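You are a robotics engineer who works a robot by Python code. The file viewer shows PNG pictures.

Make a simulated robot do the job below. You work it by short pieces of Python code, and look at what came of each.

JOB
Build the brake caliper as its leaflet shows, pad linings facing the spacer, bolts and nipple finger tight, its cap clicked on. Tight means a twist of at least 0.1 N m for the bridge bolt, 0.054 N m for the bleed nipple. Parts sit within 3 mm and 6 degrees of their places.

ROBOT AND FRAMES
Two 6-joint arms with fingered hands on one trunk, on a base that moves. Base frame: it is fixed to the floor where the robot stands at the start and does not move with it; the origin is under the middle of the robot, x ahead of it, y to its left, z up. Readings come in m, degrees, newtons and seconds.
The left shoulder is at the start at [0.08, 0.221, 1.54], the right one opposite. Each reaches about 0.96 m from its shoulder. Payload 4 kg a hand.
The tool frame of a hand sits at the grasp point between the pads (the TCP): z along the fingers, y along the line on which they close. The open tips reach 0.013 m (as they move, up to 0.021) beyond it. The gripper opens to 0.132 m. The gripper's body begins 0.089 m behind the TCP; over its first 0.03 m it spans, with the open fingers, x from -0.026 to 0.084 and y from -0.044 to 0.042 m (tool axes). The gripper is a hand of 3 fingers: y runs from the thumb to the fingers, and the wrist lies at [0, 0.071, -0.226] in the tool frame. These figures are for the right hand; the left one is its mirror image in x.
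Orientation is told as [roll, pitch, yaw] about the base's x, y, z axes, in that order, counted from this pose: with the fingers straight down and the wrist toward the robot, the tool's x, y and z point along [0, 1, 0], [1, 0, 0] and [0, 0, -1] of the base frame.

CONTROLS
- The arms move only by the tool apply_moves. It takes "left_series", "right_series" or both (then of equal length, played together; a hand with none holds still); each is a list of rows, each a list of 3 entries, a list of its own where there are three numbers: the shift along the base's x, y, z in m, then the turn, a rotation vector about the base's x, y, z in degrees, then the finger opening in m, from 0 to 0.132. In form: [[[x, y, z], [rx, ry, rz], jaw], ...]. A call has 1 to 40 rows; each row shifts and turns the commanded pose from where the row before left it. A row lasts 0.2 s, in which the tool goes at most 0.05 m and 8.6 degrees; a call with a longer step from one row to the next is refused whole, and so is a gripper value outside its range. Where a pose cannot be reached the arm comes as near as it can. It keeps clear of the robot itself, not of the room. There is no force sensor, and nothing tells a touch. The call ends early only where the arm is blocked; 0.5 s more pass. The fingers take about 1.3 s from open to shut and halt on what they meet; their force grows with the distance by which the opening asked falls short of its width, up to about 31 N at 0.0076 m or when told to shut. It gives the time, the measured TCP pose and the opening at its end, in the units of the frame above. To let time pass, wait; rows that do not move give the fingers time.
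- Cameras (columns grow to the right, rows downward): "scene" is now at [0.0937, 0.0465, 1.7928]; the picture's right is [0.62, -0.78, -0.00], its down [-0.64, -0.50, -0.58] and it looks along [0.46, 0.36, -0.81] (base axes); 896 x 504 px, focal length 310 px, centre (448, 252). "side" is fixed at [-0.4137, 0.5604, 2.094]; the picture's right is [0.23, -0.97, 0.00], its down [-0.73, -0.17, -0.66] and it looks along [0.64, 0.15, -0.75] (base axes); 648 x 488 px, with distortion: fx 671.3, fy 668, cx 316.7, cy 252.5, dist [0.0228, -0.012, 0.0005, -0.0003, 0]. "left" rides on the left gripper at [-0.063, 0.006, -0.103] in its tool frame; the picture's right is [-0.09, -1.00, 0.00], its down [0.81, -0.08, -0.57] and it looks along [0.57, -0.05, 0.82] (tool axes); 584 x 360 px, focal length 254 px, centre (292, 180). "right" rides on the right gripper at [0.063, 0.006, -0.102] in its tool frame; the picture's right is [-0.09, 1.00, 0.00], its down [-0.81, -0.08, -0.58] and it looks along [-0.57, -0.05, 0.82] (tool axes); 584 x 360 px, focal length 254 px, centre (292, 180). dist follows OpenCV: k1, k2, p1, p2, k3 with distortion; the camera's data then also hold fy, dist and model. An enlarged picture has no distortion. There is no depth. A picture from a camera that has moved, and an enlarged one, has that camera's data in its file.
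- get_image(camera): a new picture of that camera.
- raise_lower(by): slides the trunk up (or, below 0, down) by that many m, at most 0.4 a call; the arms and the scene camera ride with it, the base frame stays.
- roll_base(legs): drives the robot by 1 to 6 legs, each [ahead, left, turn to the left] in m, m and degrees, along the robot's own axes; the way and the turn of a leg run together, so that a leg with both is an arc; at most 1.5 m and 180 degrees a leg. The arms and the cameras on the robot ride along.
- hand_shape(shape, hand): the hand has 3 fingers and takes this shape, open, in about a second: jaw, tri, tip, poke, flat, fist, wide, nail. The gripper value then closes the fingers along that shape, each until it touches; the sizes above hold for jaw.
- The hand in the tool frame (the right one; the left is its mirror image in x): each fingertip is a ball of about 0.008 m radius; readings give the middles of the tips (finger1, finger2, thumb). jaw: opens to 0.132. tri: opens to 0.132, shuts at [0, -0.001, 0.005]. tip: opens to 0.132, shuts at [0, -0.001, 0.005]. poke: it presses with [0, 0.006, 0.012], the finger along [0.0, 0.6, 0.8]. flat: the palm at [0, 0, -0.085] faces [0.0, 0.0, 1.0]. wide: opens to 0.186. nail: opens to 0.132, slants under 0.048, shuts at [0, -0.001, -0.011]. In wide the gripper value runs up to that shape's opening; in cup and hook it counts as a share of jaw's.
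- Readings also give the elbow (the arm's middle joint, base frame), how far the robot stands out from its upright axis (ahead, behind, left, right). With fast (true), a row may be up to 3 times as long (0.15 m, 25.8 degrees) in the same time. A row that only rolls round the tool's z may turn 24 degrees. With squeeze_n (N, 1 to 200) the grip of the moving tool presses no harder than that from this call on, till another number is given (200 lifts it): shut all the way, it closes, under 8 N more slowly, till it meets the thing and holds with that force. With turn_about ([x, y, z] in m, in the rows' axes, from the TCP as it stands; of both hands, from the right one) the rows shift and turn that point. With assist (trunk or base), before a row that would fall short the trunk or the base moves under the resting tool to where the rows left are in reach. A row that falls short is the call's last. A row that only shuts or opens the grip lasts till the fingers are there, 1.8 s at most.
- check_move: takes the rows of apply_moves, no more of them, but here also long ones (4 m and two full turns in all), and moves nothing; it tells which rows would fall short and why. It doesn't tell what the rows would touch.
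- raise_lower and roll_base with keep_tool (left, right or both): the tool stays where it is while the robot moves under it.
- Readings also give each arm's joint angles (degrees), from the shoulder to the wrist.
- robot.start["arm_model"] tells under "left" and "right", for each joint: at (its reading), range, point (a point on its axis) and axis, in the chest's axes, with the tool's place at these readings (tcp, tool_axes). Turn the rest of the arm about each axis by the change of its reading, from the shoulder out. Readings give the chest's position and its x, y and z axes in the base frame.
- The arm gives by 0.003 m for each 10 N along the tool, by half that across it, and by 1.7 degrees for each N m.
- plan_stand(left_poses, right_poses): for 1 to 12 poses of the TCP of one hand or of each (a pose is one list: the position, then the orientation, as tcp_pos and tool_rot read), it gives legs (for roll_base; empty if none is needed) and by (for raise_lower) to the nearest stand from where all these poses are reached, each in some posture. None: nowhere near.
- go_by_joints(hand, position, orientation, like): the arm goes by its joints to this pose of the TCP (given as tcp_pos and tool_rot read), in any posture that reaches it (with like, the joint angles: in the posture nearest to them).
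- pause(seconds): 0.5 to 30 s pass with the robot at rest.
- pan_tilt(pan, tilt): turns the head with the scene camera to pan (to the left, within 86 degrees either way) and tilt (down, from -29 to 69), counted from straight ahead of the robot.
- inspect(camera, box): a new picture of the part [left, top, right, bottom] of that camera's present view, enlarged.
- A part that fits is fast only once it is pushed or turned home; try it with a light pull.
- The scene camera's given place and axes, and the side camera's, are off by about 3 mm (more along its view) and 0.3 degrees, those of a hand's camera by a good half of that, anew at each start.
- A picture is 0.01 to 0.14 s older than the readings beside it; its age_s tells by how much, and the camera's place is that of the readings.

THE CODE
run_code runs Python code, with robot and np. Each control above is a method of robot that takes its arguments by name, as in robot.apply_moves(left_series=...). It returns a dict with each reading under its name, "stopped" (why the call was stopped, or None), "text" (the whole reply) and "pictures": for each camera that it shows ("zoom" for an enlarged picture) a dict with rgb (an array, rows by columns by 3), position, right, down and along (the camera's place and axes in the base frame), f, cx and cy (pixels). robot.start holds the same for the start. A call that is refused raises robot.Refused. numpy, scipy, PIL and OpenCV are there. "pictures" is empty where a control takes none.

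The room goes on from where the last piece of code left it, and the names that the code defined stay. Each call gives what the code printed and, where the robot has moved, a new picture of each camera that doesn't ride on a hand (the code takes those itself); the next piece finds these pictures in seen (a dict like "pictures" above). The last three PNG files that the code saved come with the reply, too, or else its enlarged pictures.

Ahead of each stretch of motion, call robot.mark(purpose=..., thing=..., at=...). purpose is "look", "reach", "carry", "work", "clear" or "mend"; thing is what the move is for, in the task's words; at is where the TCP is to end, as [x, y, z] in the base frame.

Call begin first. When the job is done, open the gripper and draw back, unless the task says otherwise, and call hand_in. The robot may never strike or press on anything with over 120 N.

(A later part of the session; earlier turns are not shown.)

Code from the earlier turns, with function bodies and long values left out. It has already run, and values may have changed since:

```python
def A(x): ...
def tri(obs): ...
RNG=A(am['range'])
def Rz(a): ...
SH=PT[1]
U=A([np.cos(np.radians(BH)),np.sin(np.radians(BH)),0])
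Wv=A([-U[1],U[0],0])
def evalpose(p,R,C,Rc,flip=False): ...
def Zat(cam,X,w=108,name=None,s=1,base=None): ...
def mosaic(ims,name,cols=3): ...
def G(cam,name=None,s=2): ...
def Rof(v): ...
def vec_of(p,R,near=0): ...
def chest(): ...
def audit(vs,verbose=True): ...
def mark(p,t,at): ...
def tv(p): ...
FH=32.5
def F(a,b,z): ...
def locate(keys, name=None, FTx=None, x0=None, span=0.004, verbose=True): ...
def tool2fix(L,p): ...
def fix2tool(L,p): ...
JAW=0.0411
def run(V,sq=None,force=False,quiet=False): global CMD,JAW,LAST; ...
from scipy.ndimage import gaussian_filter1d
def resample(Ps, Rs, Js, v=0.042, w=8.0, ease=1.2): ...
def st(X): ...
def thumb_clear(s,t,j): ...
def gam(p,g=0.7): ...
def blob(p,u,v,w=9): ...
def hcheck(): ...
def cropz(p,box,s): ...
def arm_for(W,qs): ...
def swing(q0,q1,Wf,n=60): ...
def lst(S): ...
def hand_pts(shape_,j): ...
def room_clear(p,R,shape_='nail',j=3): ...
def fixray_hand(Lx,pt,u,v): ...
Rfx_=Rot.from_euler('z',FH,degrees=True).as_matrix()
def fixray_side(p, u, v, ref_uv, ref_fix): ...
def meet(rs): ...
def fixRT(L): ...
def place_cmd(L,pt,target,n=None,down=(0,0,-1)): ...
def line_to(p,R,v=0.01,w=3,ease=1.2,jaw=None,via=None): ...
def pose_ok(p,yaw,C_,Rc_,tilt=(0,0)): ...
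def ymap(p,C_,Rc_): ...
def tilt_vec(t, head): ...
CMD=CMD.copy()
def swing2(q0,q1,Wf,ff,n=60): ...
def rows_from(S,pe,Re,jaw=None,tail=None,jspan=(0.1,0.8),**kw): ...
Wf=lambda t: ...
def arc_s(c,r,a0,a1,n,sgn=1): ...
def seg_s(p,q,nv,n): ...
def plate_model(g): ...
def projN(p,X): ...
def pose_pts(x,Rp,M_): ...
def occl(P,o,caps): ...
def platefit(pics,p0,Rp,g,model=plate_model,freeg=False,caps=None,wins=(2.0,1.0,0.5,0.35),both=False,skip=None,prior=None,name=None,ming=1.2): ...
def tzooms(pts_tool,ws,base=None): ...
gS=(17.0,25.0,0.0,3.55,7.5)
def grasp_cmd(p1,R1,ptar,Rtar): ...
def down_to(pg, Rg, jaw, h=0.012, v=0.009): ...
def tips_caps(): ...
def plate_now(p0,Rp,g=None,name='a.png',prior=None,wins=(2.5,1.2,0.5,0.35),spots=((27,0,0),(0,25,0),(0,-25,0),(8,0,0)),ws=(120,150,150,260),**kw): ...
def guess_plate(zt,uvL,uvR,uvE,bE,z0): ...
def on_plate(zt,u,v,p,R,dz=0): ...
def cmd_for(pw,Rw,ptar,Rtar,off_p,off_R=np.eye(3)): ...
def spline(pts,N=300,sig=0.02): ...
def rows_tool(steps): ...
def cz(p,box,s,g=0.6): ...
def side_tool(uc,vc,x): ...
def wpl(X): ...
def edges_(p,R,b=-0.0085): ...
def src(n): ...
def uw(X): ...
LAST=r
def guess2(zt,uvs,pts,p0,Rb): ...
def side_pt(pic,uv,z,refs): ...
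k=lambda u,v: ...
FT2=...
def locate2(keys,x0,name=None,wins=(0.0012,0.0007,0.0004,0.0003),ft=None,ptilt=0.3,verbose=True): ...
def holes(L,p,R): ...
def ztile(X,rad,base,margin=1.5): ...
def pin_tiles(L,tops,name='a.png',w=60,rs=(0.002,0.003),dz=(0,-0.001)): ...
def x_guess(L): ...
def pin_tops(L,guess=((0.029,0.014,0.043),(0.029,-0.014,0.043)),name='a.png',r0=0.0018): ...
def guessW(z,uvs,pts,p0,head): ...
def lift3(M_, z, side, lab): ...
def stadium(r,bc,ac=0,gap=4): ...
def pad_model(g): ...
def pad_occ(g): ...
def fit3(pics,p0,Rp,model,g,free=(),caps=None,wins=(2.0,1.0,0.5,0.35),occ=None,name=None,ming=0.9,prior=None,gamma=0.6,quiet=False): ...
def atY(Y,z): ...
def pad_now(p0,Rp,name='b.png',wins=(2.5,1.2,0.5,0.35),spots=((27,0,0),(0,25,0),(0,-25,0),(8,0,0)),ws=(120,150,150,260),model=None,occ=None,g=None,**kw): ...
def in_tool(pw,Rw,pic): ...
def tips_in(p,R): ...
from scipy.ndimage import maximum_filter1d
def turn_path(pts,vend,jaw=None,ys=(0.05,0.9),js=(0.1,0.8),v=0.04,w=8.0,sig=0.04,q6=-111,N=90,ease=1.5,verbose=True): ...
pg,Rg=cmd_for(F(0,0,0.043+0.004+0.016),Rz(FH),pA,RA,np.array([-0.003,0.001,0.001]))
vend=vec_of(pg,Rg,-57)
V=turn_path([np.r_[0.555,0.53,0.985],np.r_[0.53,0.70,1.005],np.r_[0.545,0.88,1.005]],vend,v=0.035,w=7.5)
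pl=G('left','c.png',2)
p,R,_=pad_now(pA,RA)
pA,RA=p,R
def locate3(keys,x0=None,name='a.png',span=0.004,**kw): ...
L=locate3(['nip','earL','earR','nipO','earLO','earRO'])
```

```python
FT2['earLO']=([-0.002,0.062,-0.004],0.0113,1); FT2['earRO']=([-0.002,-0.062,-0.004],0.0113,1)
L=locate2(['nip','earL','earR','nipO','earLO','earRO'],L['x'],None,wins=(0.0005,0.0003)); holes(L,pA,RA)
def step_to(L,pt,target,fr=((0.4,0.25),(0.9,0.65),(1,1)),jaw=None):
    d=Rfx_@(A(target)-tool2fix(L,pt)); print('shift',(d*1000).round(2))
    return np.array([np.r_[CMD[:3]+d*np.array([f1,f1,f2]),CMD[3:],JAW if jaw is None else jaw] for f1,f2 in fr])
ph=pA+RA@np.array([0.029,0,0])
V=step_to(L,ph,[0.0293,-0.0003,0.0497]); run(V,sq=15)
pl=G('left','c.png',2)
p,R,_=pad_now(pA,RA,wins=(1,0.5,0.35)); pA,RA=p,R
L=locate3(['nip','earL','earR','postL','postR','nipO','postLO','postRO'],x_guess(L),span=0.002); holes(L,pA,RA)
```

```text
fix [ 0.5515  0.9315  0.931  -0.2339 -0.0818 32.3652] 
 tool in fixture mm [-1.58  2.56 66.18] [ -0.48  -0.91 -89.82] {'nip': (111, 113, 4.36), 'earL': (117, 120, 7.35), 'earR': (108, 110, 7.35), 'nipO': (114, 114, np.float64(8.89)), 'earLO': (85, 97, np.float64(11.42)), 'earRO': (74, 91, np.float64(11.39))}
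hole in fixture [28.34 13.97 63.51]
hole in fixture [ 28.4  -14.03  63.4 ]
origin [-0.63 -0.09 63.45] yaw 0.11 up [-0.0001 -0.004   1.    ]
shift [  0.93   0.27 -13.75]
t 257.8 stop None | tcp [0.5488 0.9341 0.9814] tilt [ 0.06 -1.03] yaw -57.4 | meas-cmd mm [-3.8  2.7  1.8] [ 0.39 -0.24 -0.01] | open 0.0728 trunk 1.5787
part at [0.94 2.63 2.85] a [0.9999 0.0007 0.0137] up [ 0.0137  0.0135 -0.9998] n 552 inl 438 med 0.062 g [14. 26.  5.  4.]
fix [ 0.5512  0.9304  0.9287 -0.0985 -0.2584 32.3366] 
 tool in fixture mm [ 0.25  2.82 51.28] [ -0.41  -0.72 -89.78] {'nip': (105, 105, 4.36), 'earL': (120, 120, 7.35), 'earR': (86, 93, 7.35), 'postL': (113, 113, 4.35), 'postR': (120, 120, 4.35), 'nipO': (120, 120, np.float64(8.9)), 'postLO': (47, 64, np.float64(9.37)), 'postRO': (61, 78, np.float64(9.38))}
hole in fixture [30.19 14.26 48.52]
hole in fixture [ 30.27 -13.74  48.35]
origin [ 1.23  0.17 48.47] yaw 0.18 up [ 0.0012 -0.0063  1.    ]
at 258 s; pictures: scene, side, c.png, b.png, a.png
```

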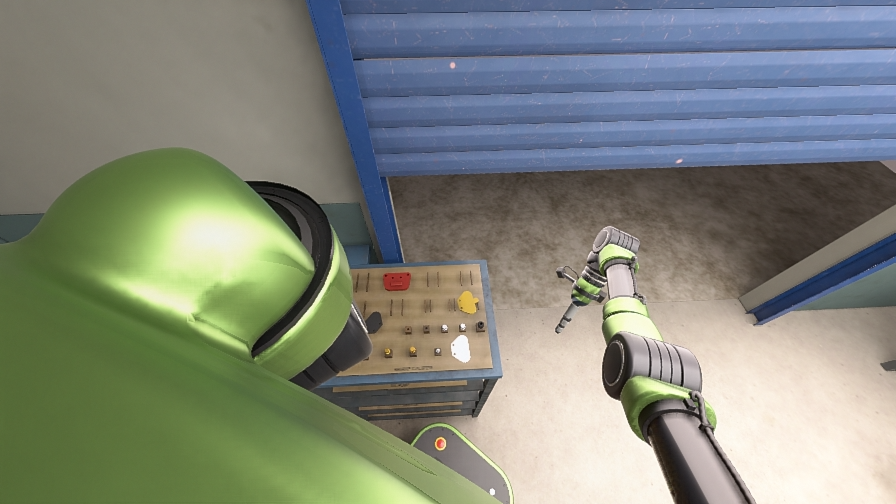

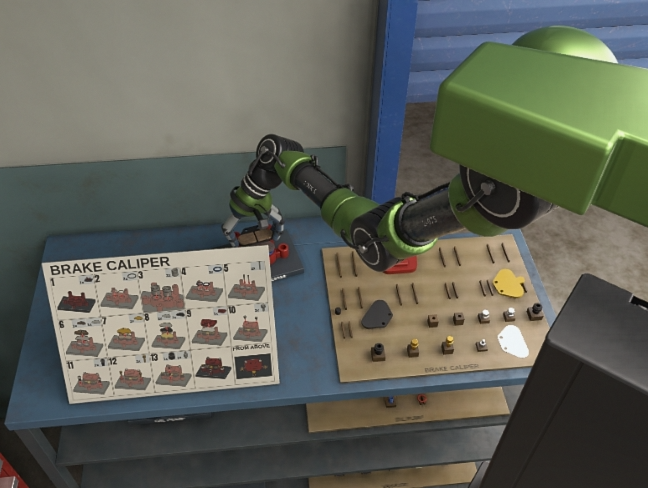

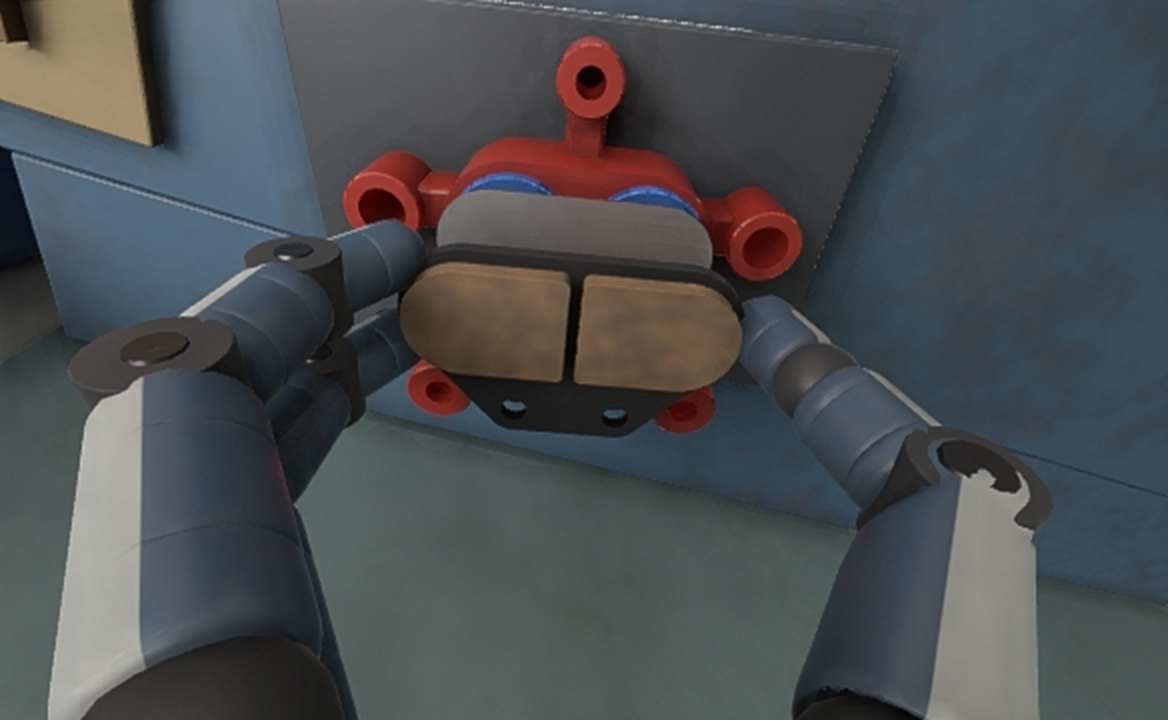

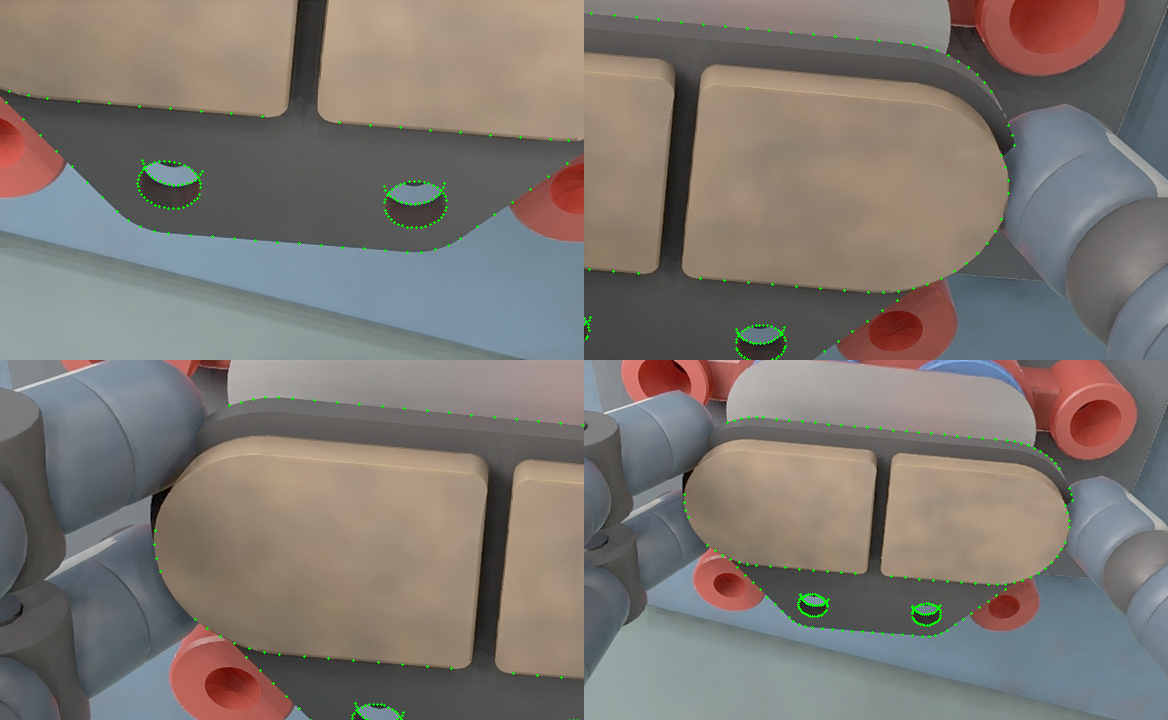

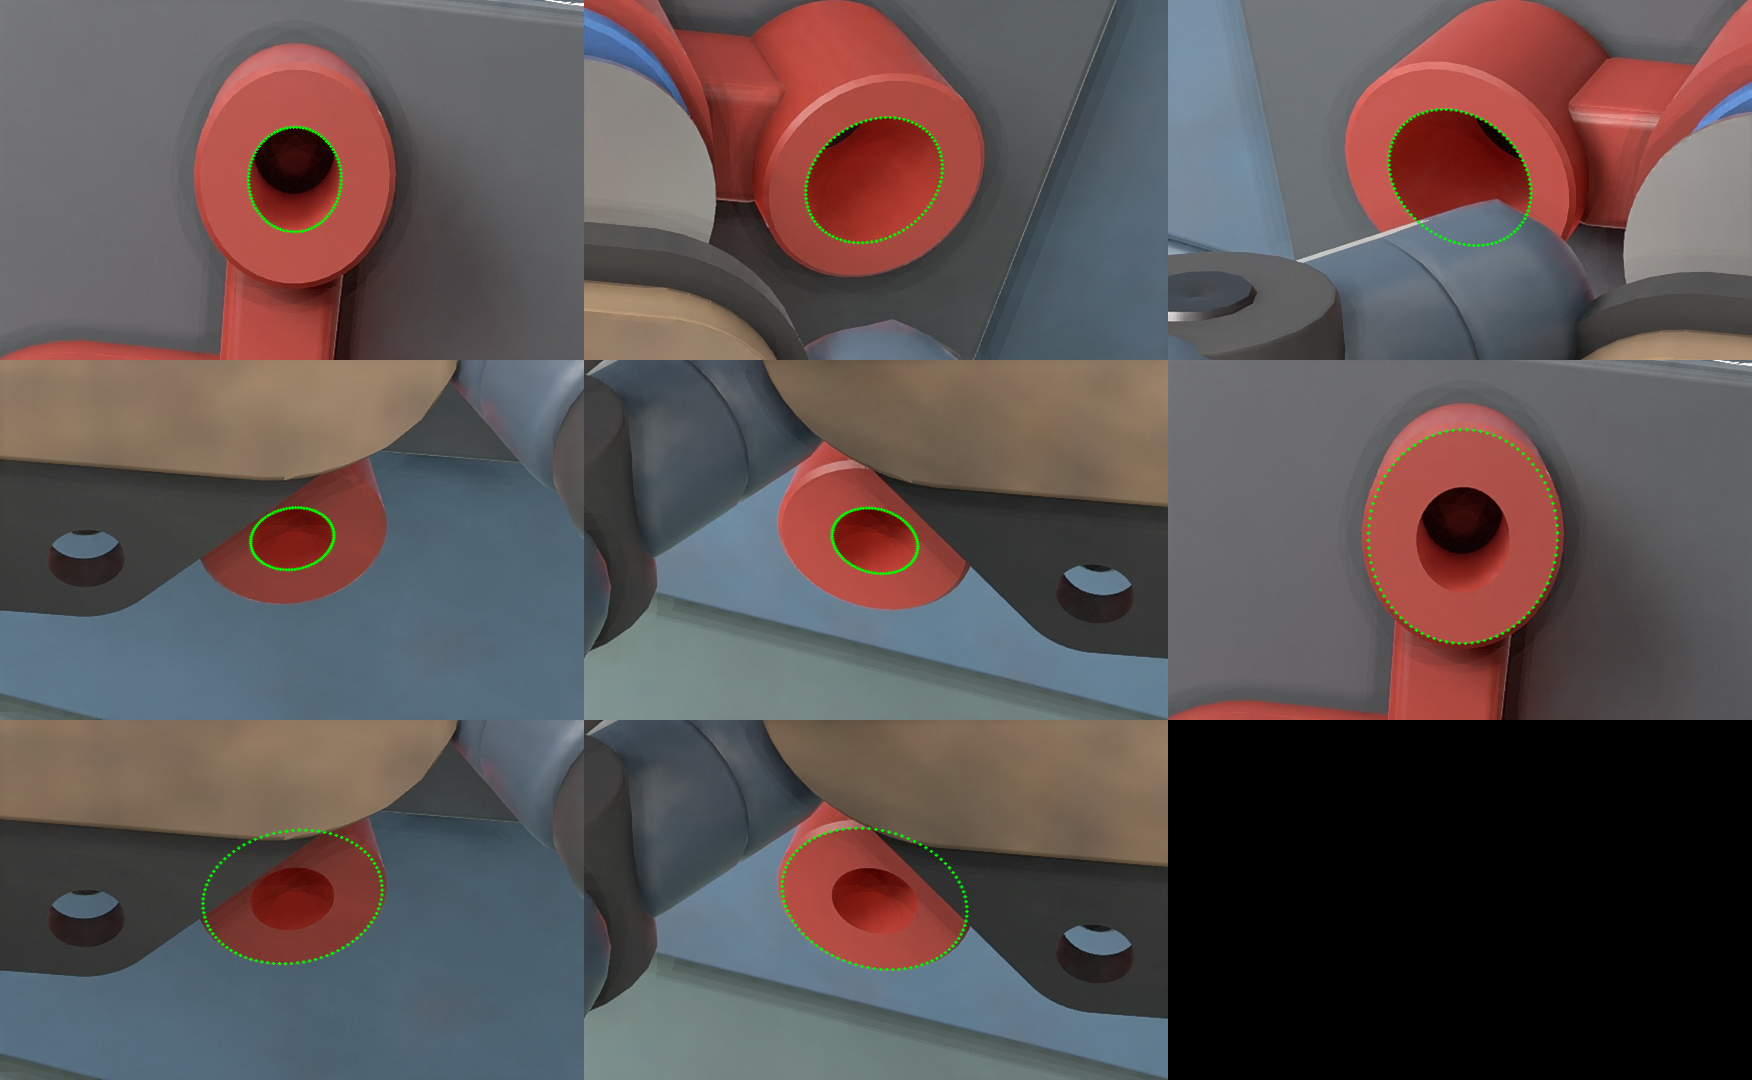

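```python
def enter(dab,zs,sq):
    dl=Rfx_@np.array([dab[0],dab[1],0])/1000
    return run(np.array([np.r_[CMD[:3]+dl+[0,0,-z/1000],CMD[3:],JAW] for z in zs]),sq=sq)
enter((-0.9,-0.5),(0,0.8,2,3.3,5,7,9),15)
pl=G('left','c.png',2)
p,R,_=pad_now(pA,RA,wins=(1.5,0.8,0.5,0.35)); pA,RA=p,R
L=locate3(['nip','earL','postL','postR','nipO','postLO','postRO'],x_guess(L),name=None,span=0.002); holes(L,pA,RA)
```

```text
t 259.6 stop None | tcp [0.5491 0.9315 0.9715] tilt [ 0.12 -1.11] yaw -57.4 | meas-cmd mm [-3.1  1.   0.9] [ 0.45 -0.32 -0.01] | open 0.0728 trunk 1.5787
part at [0.88 2.65 2.75] a [0.9999 0.0004 0.0171] up [ 0.0171  0.0131 -0.9998] n 511 inl 385 med 0.06 g [14. 26.  5.  4.]
fix [ 0.5503  0.9314  0.9285 -0.0708 -0.2409 32.4239] 
 tool in fixture mm [-0.56  1.56 42.75] [ -0.4   -0.77 -89.78] {'nip': (120, 120, 4.36), 'earL': (120, 120, 7.35), 'postL': (120, 120, 4.35), 'postR': (120, 120, 4.35), 'nipO': (119, 119, np.float64(8.9)), 'postLO': (91, 101, np.float64(9.37)), 'postRO': (89, 99, np.float64(9.38))}
hole in fixture [29.33 12.99 40.01]
hole in fixture [ 29.42 -15.01  39.84]
origin [ 0.37 -1.11 40.03] yaw 0.19 up [ 0.0037 -0.0061  1.    ]
at 260 s; pictures: scene, side, c.png, b.png
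```

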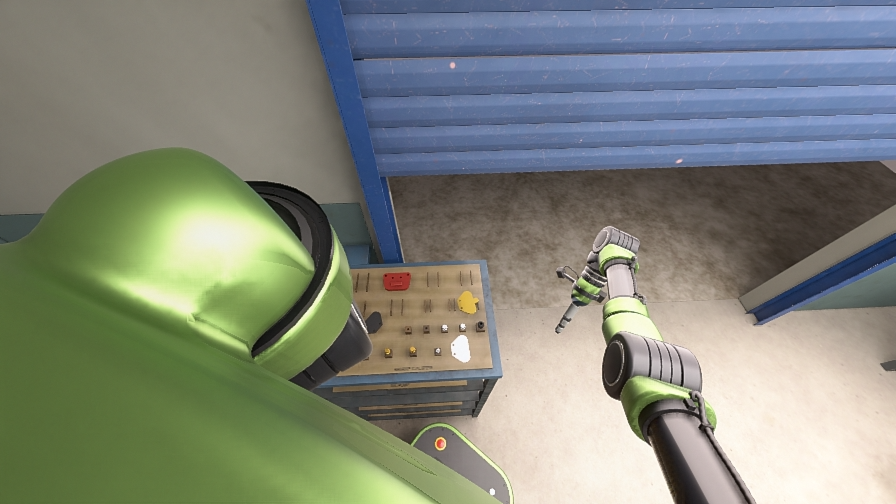

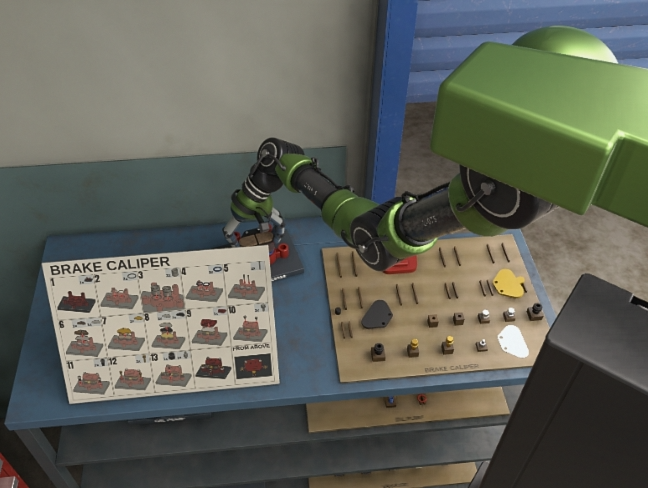

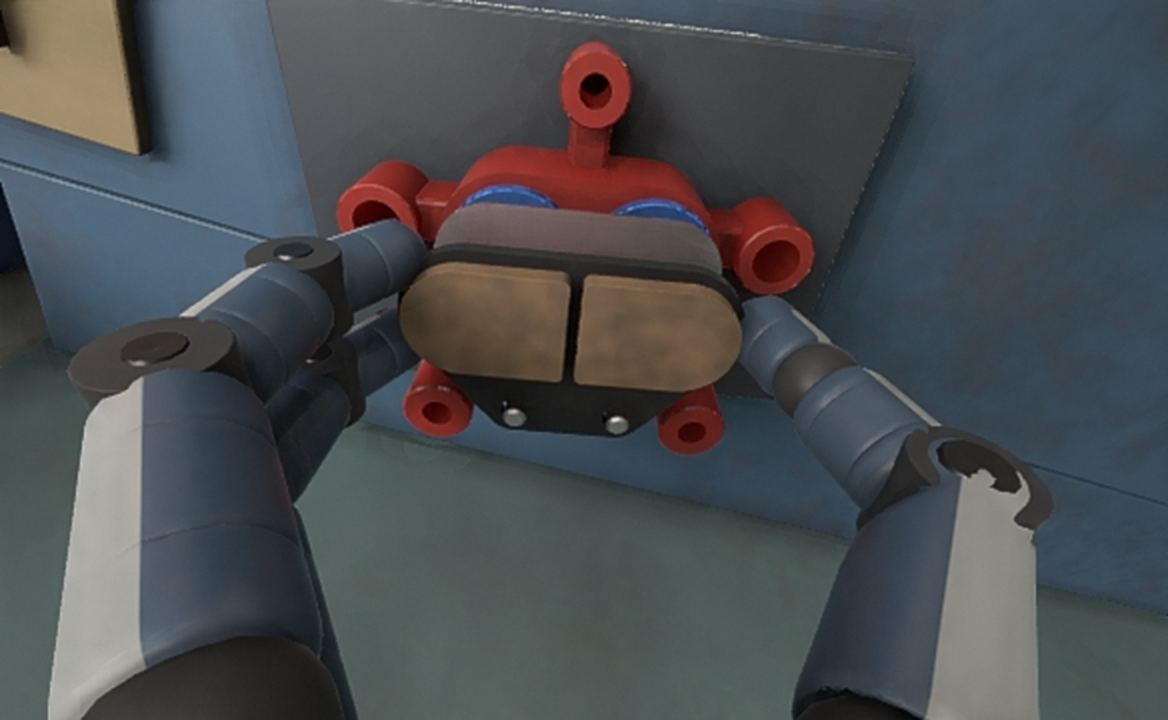

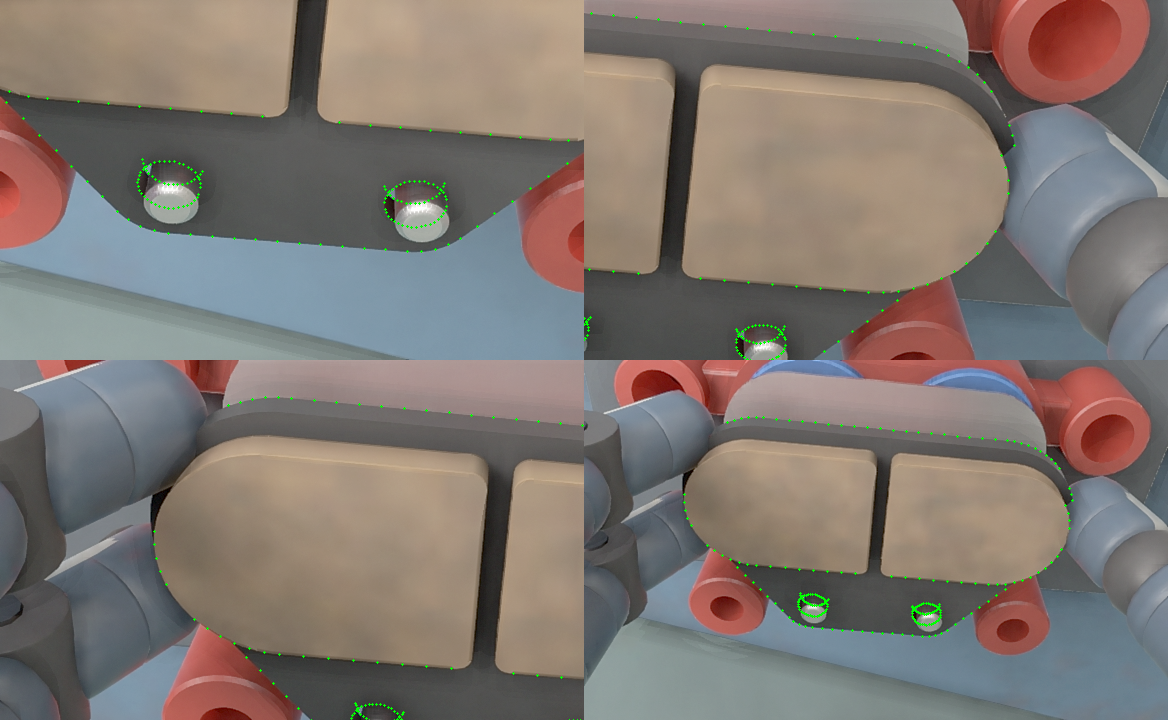

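```python
V=step_to(L,pA,[0.0001,-0.0001,0.0128],fr=((0.7,0.08),(1,0.25),(1,0.47),(1,0.7),(1,0.9),(1,1))); run(V,sq=15)
pl=G('left','c.png',2)
p,R,_=pad_now(pA,RA,wins=(1.5,0.8,0.5,0.35)); pA,RA=p,R
L=locate3(['nip','postL','postR','nipO','postLO','postRO'],x_guess(L),name=None,span=0.002); holes(L,pA,RA)
```

```text
shift [ -0.77   0.7  -27.23]
t 261.2 stop None | tcp [0.5478 0.9327 0.9452] tilt [ 0.06 -1.03] yaw -57.4 | meas-cmd mm [-3.6  1.5  1.8] [ 0.39 -0.24 -0.01] | open 0.0727 trunk 1.5787
part at [0.89 2.74 2.72] a [0.9998 0.0013 0.0192] up [ 0.0192  0.0136 -0.9997] n 481 inl 356 med 0.059 g [14. 26.  5.  4.]
fix [ 0.5503  0.9308  0.929  -0.1622 -0.1632 32.3783] 
 tool in fixture mm [-0.51  2.47 15.14] [ -0.43  -0.66 -89.75] {'nip': (120, 120, 4.36), 'postL': (120, 120, 4.35), 'postR': (120, 120, 4.35), 'nipO': (120, 120, np.float64(8.91)), 'postLO': (102, 106, np.float64(9.36)), 'postRO': (106, 109, np.float64(9.36))}
hole in fixture [29.38 13.8  12.31]
hole in fixture [ 29.46 -14.2   12.14]
origin [ 0.42 -0.29 12.45] yaw 0.17 up [ 0.0077 -0.0059  1.    ]
at 261 s; pictures: scene, side, c.png, b.png
```

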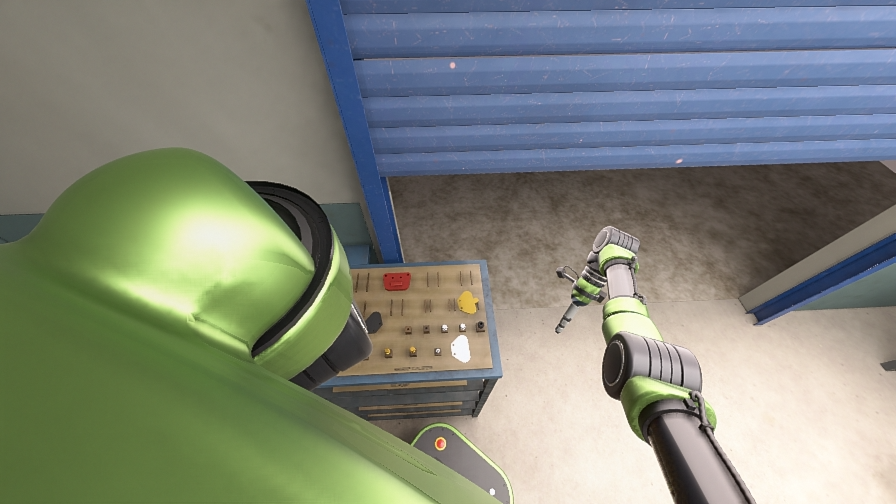

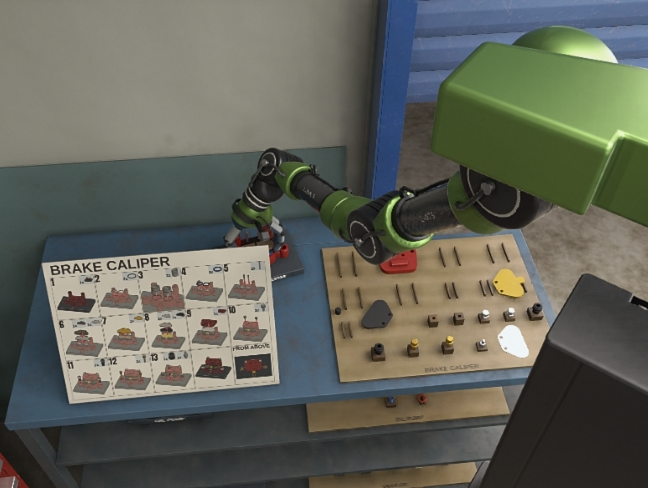

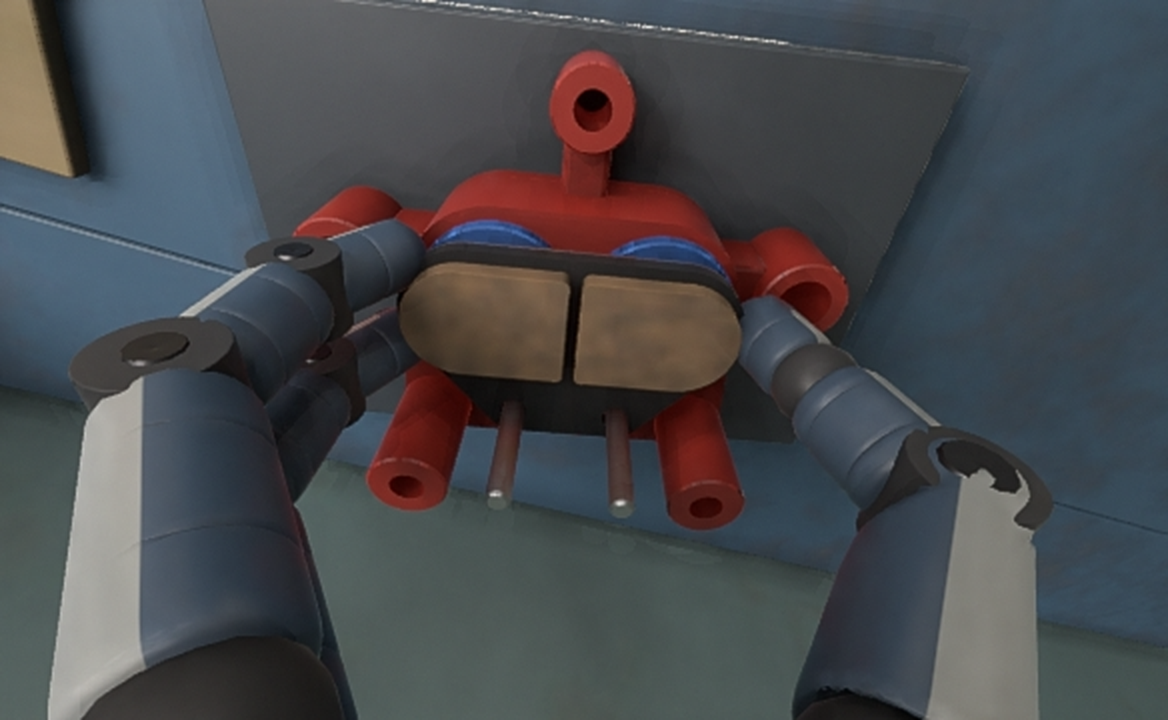

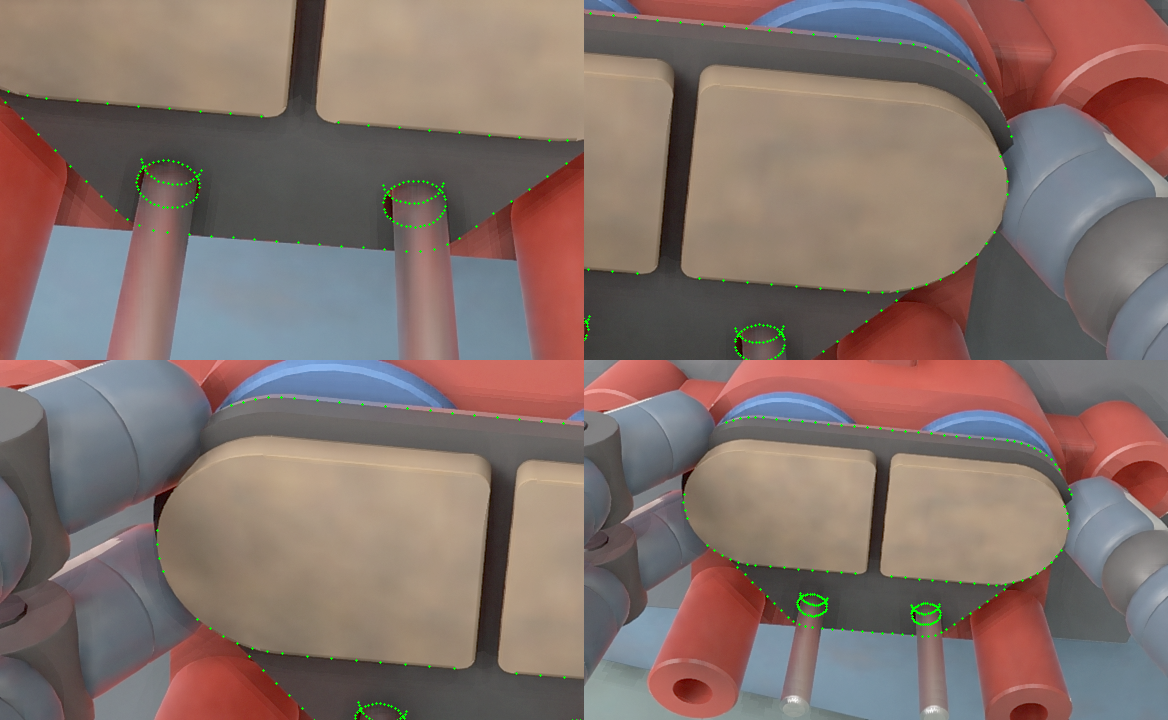

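```python
V=np.array([np.r_[CMD[:3]+[0,0,z/1000],CMD[3:],j] for z,j in ((0,0.082),(0,0.092),(6,0.094),(25,0.094),(48,0.094),(58,0.094))])
mark('clear','brake pad',V[-1]); run(V)
pl=G('left','c.png',2)
L=locate3(['nip','earL','earR','postL','postR','nipO'],x_guess(L),name=None,span=0.002)
p,R,_=pad_now(fix2tool(L,[0,0,0.0122]),L['R'].T,name=None,wins=(1.5,0.8,0.5,0.35),ws=(90,100,100,180)); holes(L,p,R)
PINS=pin_tops(L,name='b.png')
s_now=G('side'); sc=G('scene')
zP=Zat('side',np.array([0.614,0.360,0.908]),108,None,2,base=s_now); zQ=Zat('scene',np.array([0.614,0.360,0.908]),100,None,1.5,base=sc)
mosaic([gam(zP,0.8)['rgb'][200:776,200:1096],gam(zQ,0.8)['rgb'][90:666,224:1120]],'a.png',2)
```

```text
t 263.6 stop None | tcp [0.5479 0.9336 1.0021] tilt [ 0.12 -1.11] yaw -57.4 | meas-cmd mm [-3.5  2.4  0.7] [ 0.45 -0.32 -0.01] | open 0.0946 trunk 1.5787
fix [ 0.5509  0.9311  0.9295 -0.1772 -0.2198 32.2496] 
 tool in fixture mm [-0.74  3.3  72.88] [ -0.41  -0.78 -89.76] {'nip': (117, 117, 4.36), 'earL': (119, 120, 7.35), 'earR': (118, 120, 7.35), 'postL': (120, 120, 4.35), 'postR': (119, 120, 4.35), 'nipO': (115, 115, np.float64(8.9))}
part at [ 0.53  2.96 60.86] a [0.9999 0.003  0.0133] up [ 0.0133  0.0088 -0.9999] n 454 inl 351 med 0.055 g [14. 26.  5.  4.]
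hole in fixture [29.61 13.94 12.08]
hole in fixture [ 29.64 -14.06  12.04]
origin [ 0.62 -0.1  12.06] yaw 0.07 up [-0.0002 -0.0016  1.    ]
pin tops [[27.65, 14.0, 43.0], [27.8, -14.45, 43.0]]
at 264 s; pictures: scene, side, c.png, b.png, a.png
```

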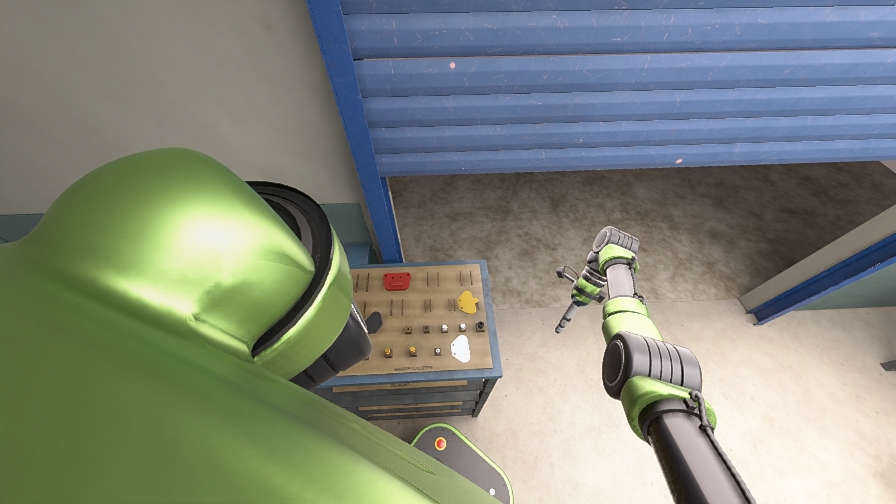

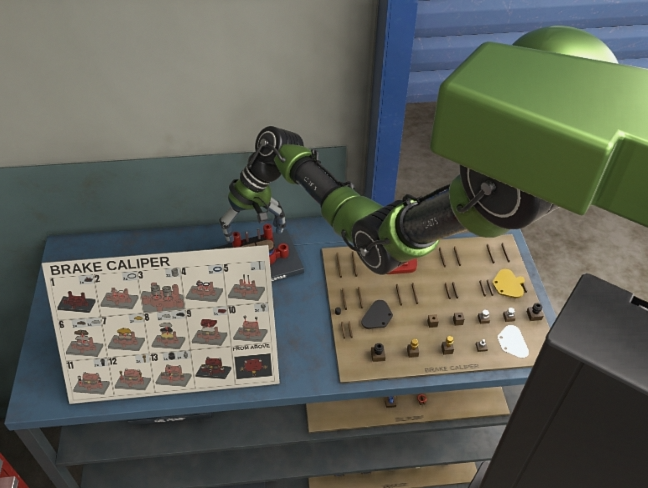

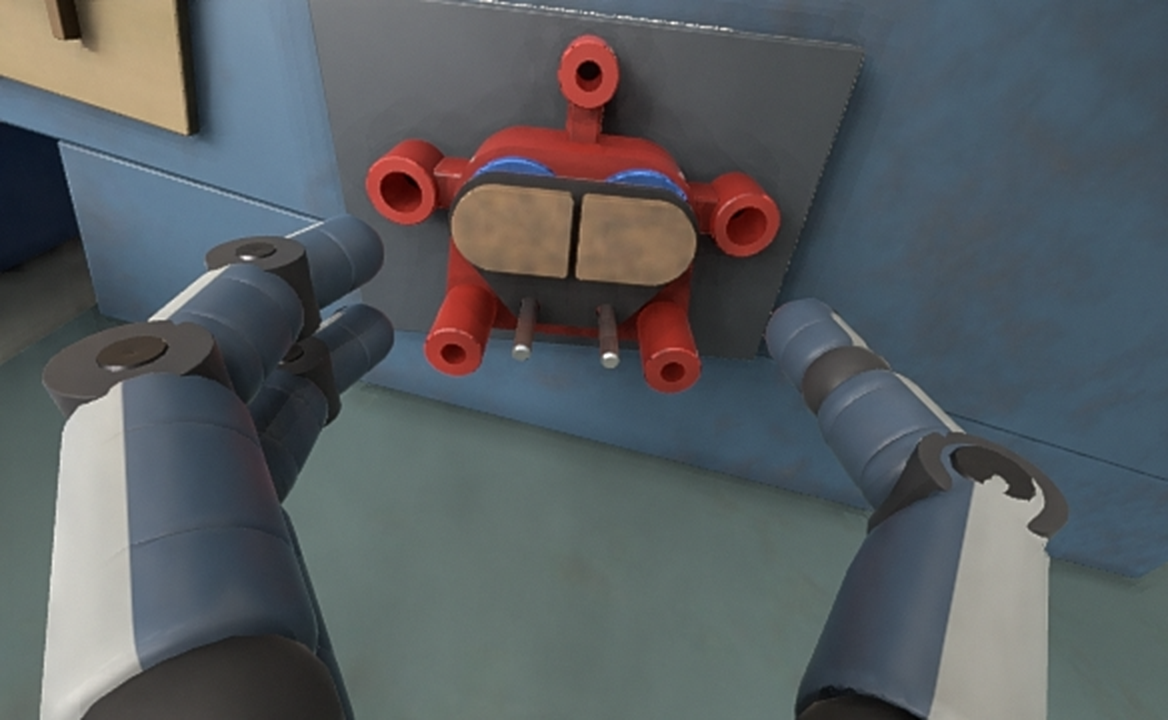

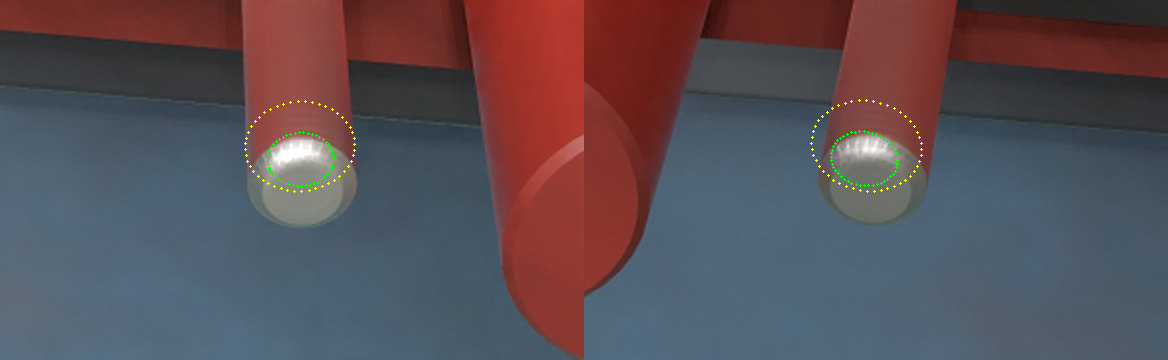

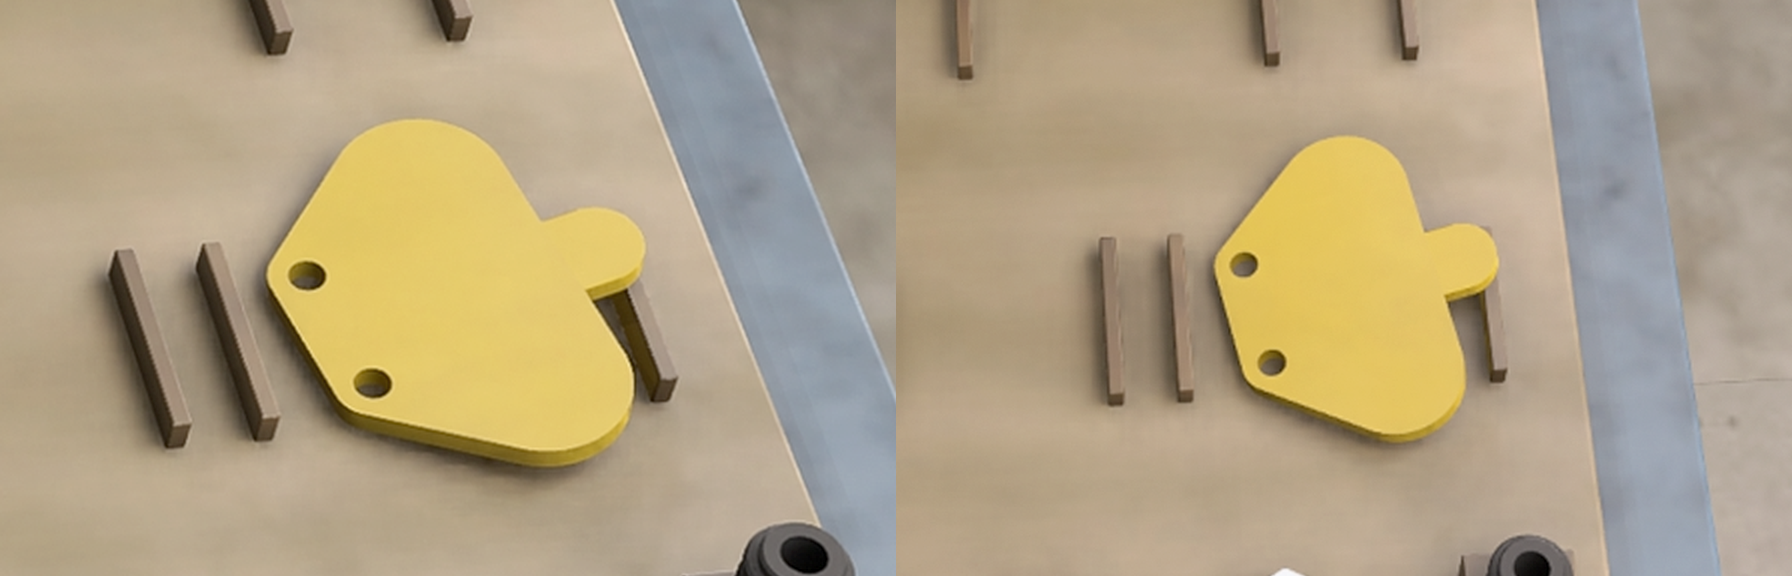

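```python
def sv(u,v): return (u+200,v+200)
def cv_(u,v): return (u-896+224,v+90)
for nm,(a_,b_) in {'hole far':((306,275),(1243,264)),'hole near':((372,383),(1271,362)),'tab root far':((541,220),(1424,232)),'tab root near':((588,289),(1445,296)),'rail front':((665,379),(1498,369)),'left rail':((265,418),(1185,389))}.items():
    X,e=tri([(zP,*sv(*a_)),(zQ,*cv_(*b_))]); print(nm,uw(X),e)
zs=tzooms([fix2tool(L,t) for t in ((0.029,0.014,0.043),(0.029,-0.014,0.043))],[50,50])
for z,uv in zip(zs,((302,194),(870-584,193))):
    o,r=fixray_hand(L,z,*uv); print([((o+r*(zz-o[2])/r[2])*1000).round(2) for zz in (0.043,0.0435)])
def spacer_model(g):
    t,tw,tl=g[:3]; M_,lab=plate_model(gS); keep=~((lab=='front')&(abs(M_[:,1])<tw+1)); M_=M_[keep]; lab=lab[keep]
    T_=np.vstack([arc_s((-tl+tw,0),tw,90,270,20),seg_s((-tl+tw,tw),(-18,tw),(0,1),5),seg_s((-tl+tw,-tw),(-18,-tw),(0,-1),5)]); A_=np.vstack([M_,T_])
    parts=[lift3(A_,0,1,'top'),lift3(M_[lab=='hole'],0,-1,'top'),lift3(A_,-t,-1,'bot')]
    return np.vstack([x for x,_ in parts]),np.array(sum([l for _,l in parts],[]))
no_occ=lambda g:(lambda Pm,om,lab:np.zeros(len(Pm),bool))
for z,pts in ((zP,[sv(306,275),sv(372,383),sv(541,220),sv(588,289)]),(zQ,[cv_(1243,264),cv_(1271,362),cv_(1424,232),cv_(1445,296)])):
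    p,R=guessW(z,pts,[(29,-14,0),(29,14,0),(-17,-9,0),(-17,9,0)],[0.614,0.36,0.908],120)
    p,R,g=fit3([z],p,R,spacer_model,[5.5,9,35],free=(0,1,2),name='a.png' if z is zP else 'b.png',wins=(3,2,1,0.5,0.35),gamma=1); print(uw(p),np.degrees(np.arctan2(R[1,0],R[0,0])),np.degrees(np.arccos(R[2,2])))
```

```text
hole far [706.9 168.7 903.3] [0.0006, 0.0006]
hole near [679.8 163.5 903.7] [0.0007, 0.0007]
tab root far [709.7 123.6 911.5] [0.0006, 0.0006]
tab root near [691.4 120.1 912.6] [0.0006, 0.0006]
rail front [675.5 107.8 903.6] [0.0007, 0.0007]
left rail [674.5 185.1 901.9] [0.0004, 0.0004]
[array([29.97, 14.39, 43.  ]), array([29.61, 14.33, 43.5 ])]
[array([ 30.07, -14.06,  43.  ]), array([ 29.71, -14.02,  43.5 ])]
part at [623.58 353.37 899.9 ] a [-0.4852  0.8607 -0.1544] up [-0.0555  0.1459  0.9877] n 248 inl 226 med 0.043 g [ 4.88  8.72 33.03]
[704.1 134.2 899.9] 119.41350067705763 8.981646079062108
part at [622.79 356.58 897.24] a [-0.4878  0.8601 -0.1491] up [-0.0533  0.1412  0.9886] n 249 inl 212 med 0.052 g [ 0.11  8.89 33.02]
[704.4 137.5 897.2] 119.55705424730283 8.67837728900227
at 264 s; pictures: a.png, b.png
```

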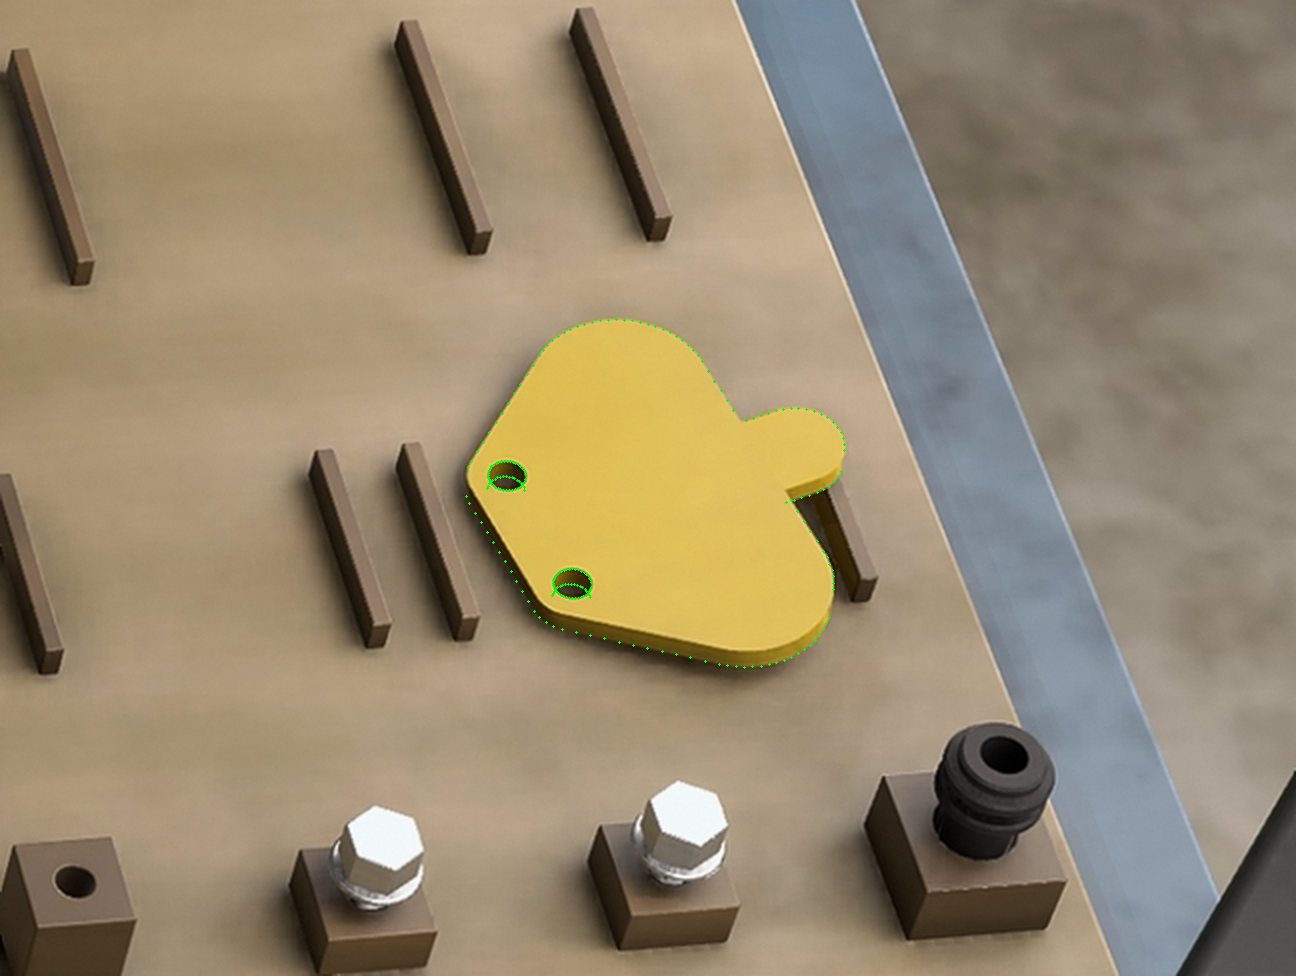

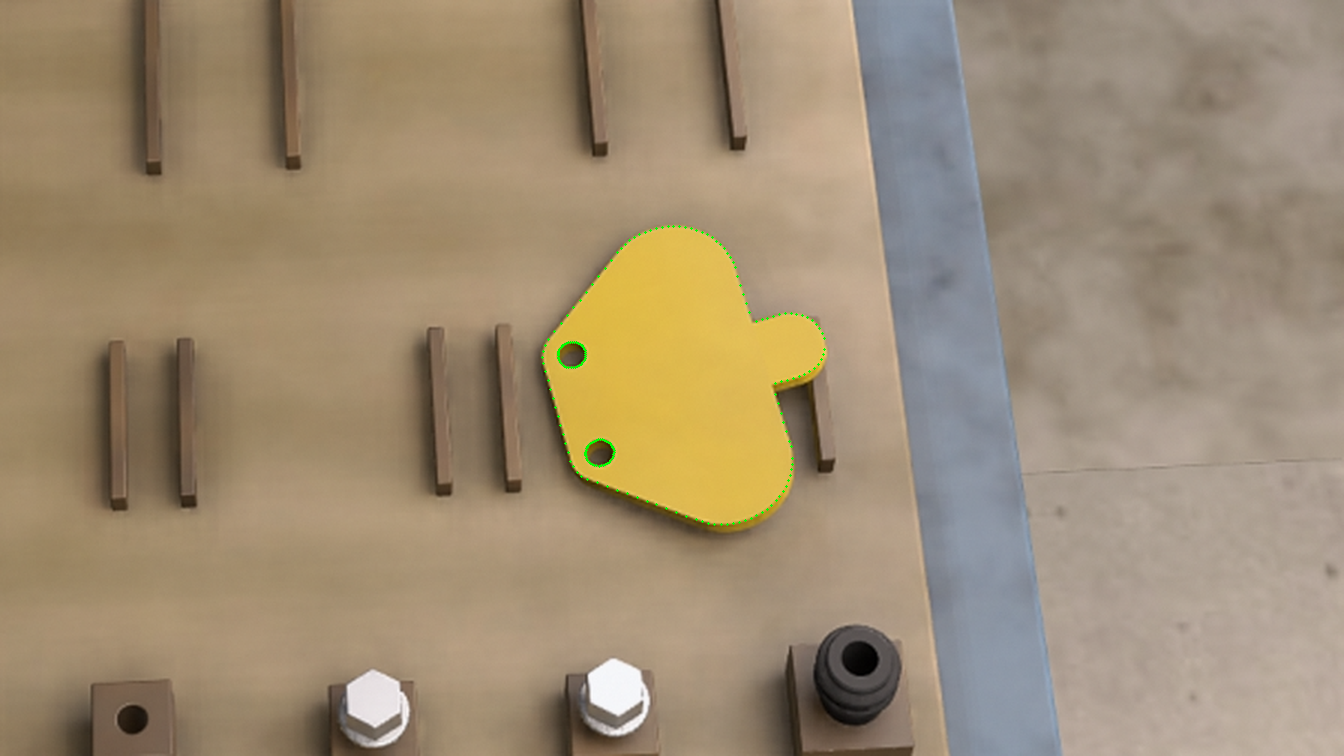

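```python
gSp=np.array([5,8.9,33.0]); C_,Rc_=chest()
ps_=U*0.7035+Wv*0.1365
for z in (0.9005,0.92,0.935):
    for t in (0,3,6):
        e=evalpose(np.r_[ps_[:2]+[0.003,-0.001],z],Rof(np.r_[0,0,0,tilt_vec(t,10),29.5]),C_,Rc_); print(z,t,e[0].round(1))
print(ymap(np.r_[ps_[:2],0.9005],C_,Rc_)); print(LAST['trunk travel left (down, up)'], LAST['right_tcp_pos'],LAST['right_elbow'])
```

```text
0.9005 0 [  13.8   18.5    0.    59.3   24.6 -109.6   39.5]
0.9005 3 [  13.3   16.1    0.    63.3   23.8 -108.2   39.6]
0.9005 6 [  12.9   13.9    0.    66.9   22.9 -106.6   39.6]
0.92 0 [  13.8   17.4    0.    64.3   25.3 -113.1   41.3]
0.92 3 [  13.3   15.2    0.    68.    24.4 -111.6   41.2]
0.92 6 [  12.9   13.1    0.    71.4   23.4 -110.    41.1]
0.935 0 [  13.8   16.7    0.    67.8   25.8 -115.7   42.6]
0.935 3 [  13.3   14.6    0.    71.3   24.9 -114.2   42.5]
0.935 6 [  12.9   12.6    0.    74.5   23.8 -112.4   42.3]
..............666666..............77
[-0.831, 0.009] [0.6147, 0.0595, 1.0265] [0.3499, 0.0382, 1.3577]
at 264 s; pictures: none, as the robot has not moved
```

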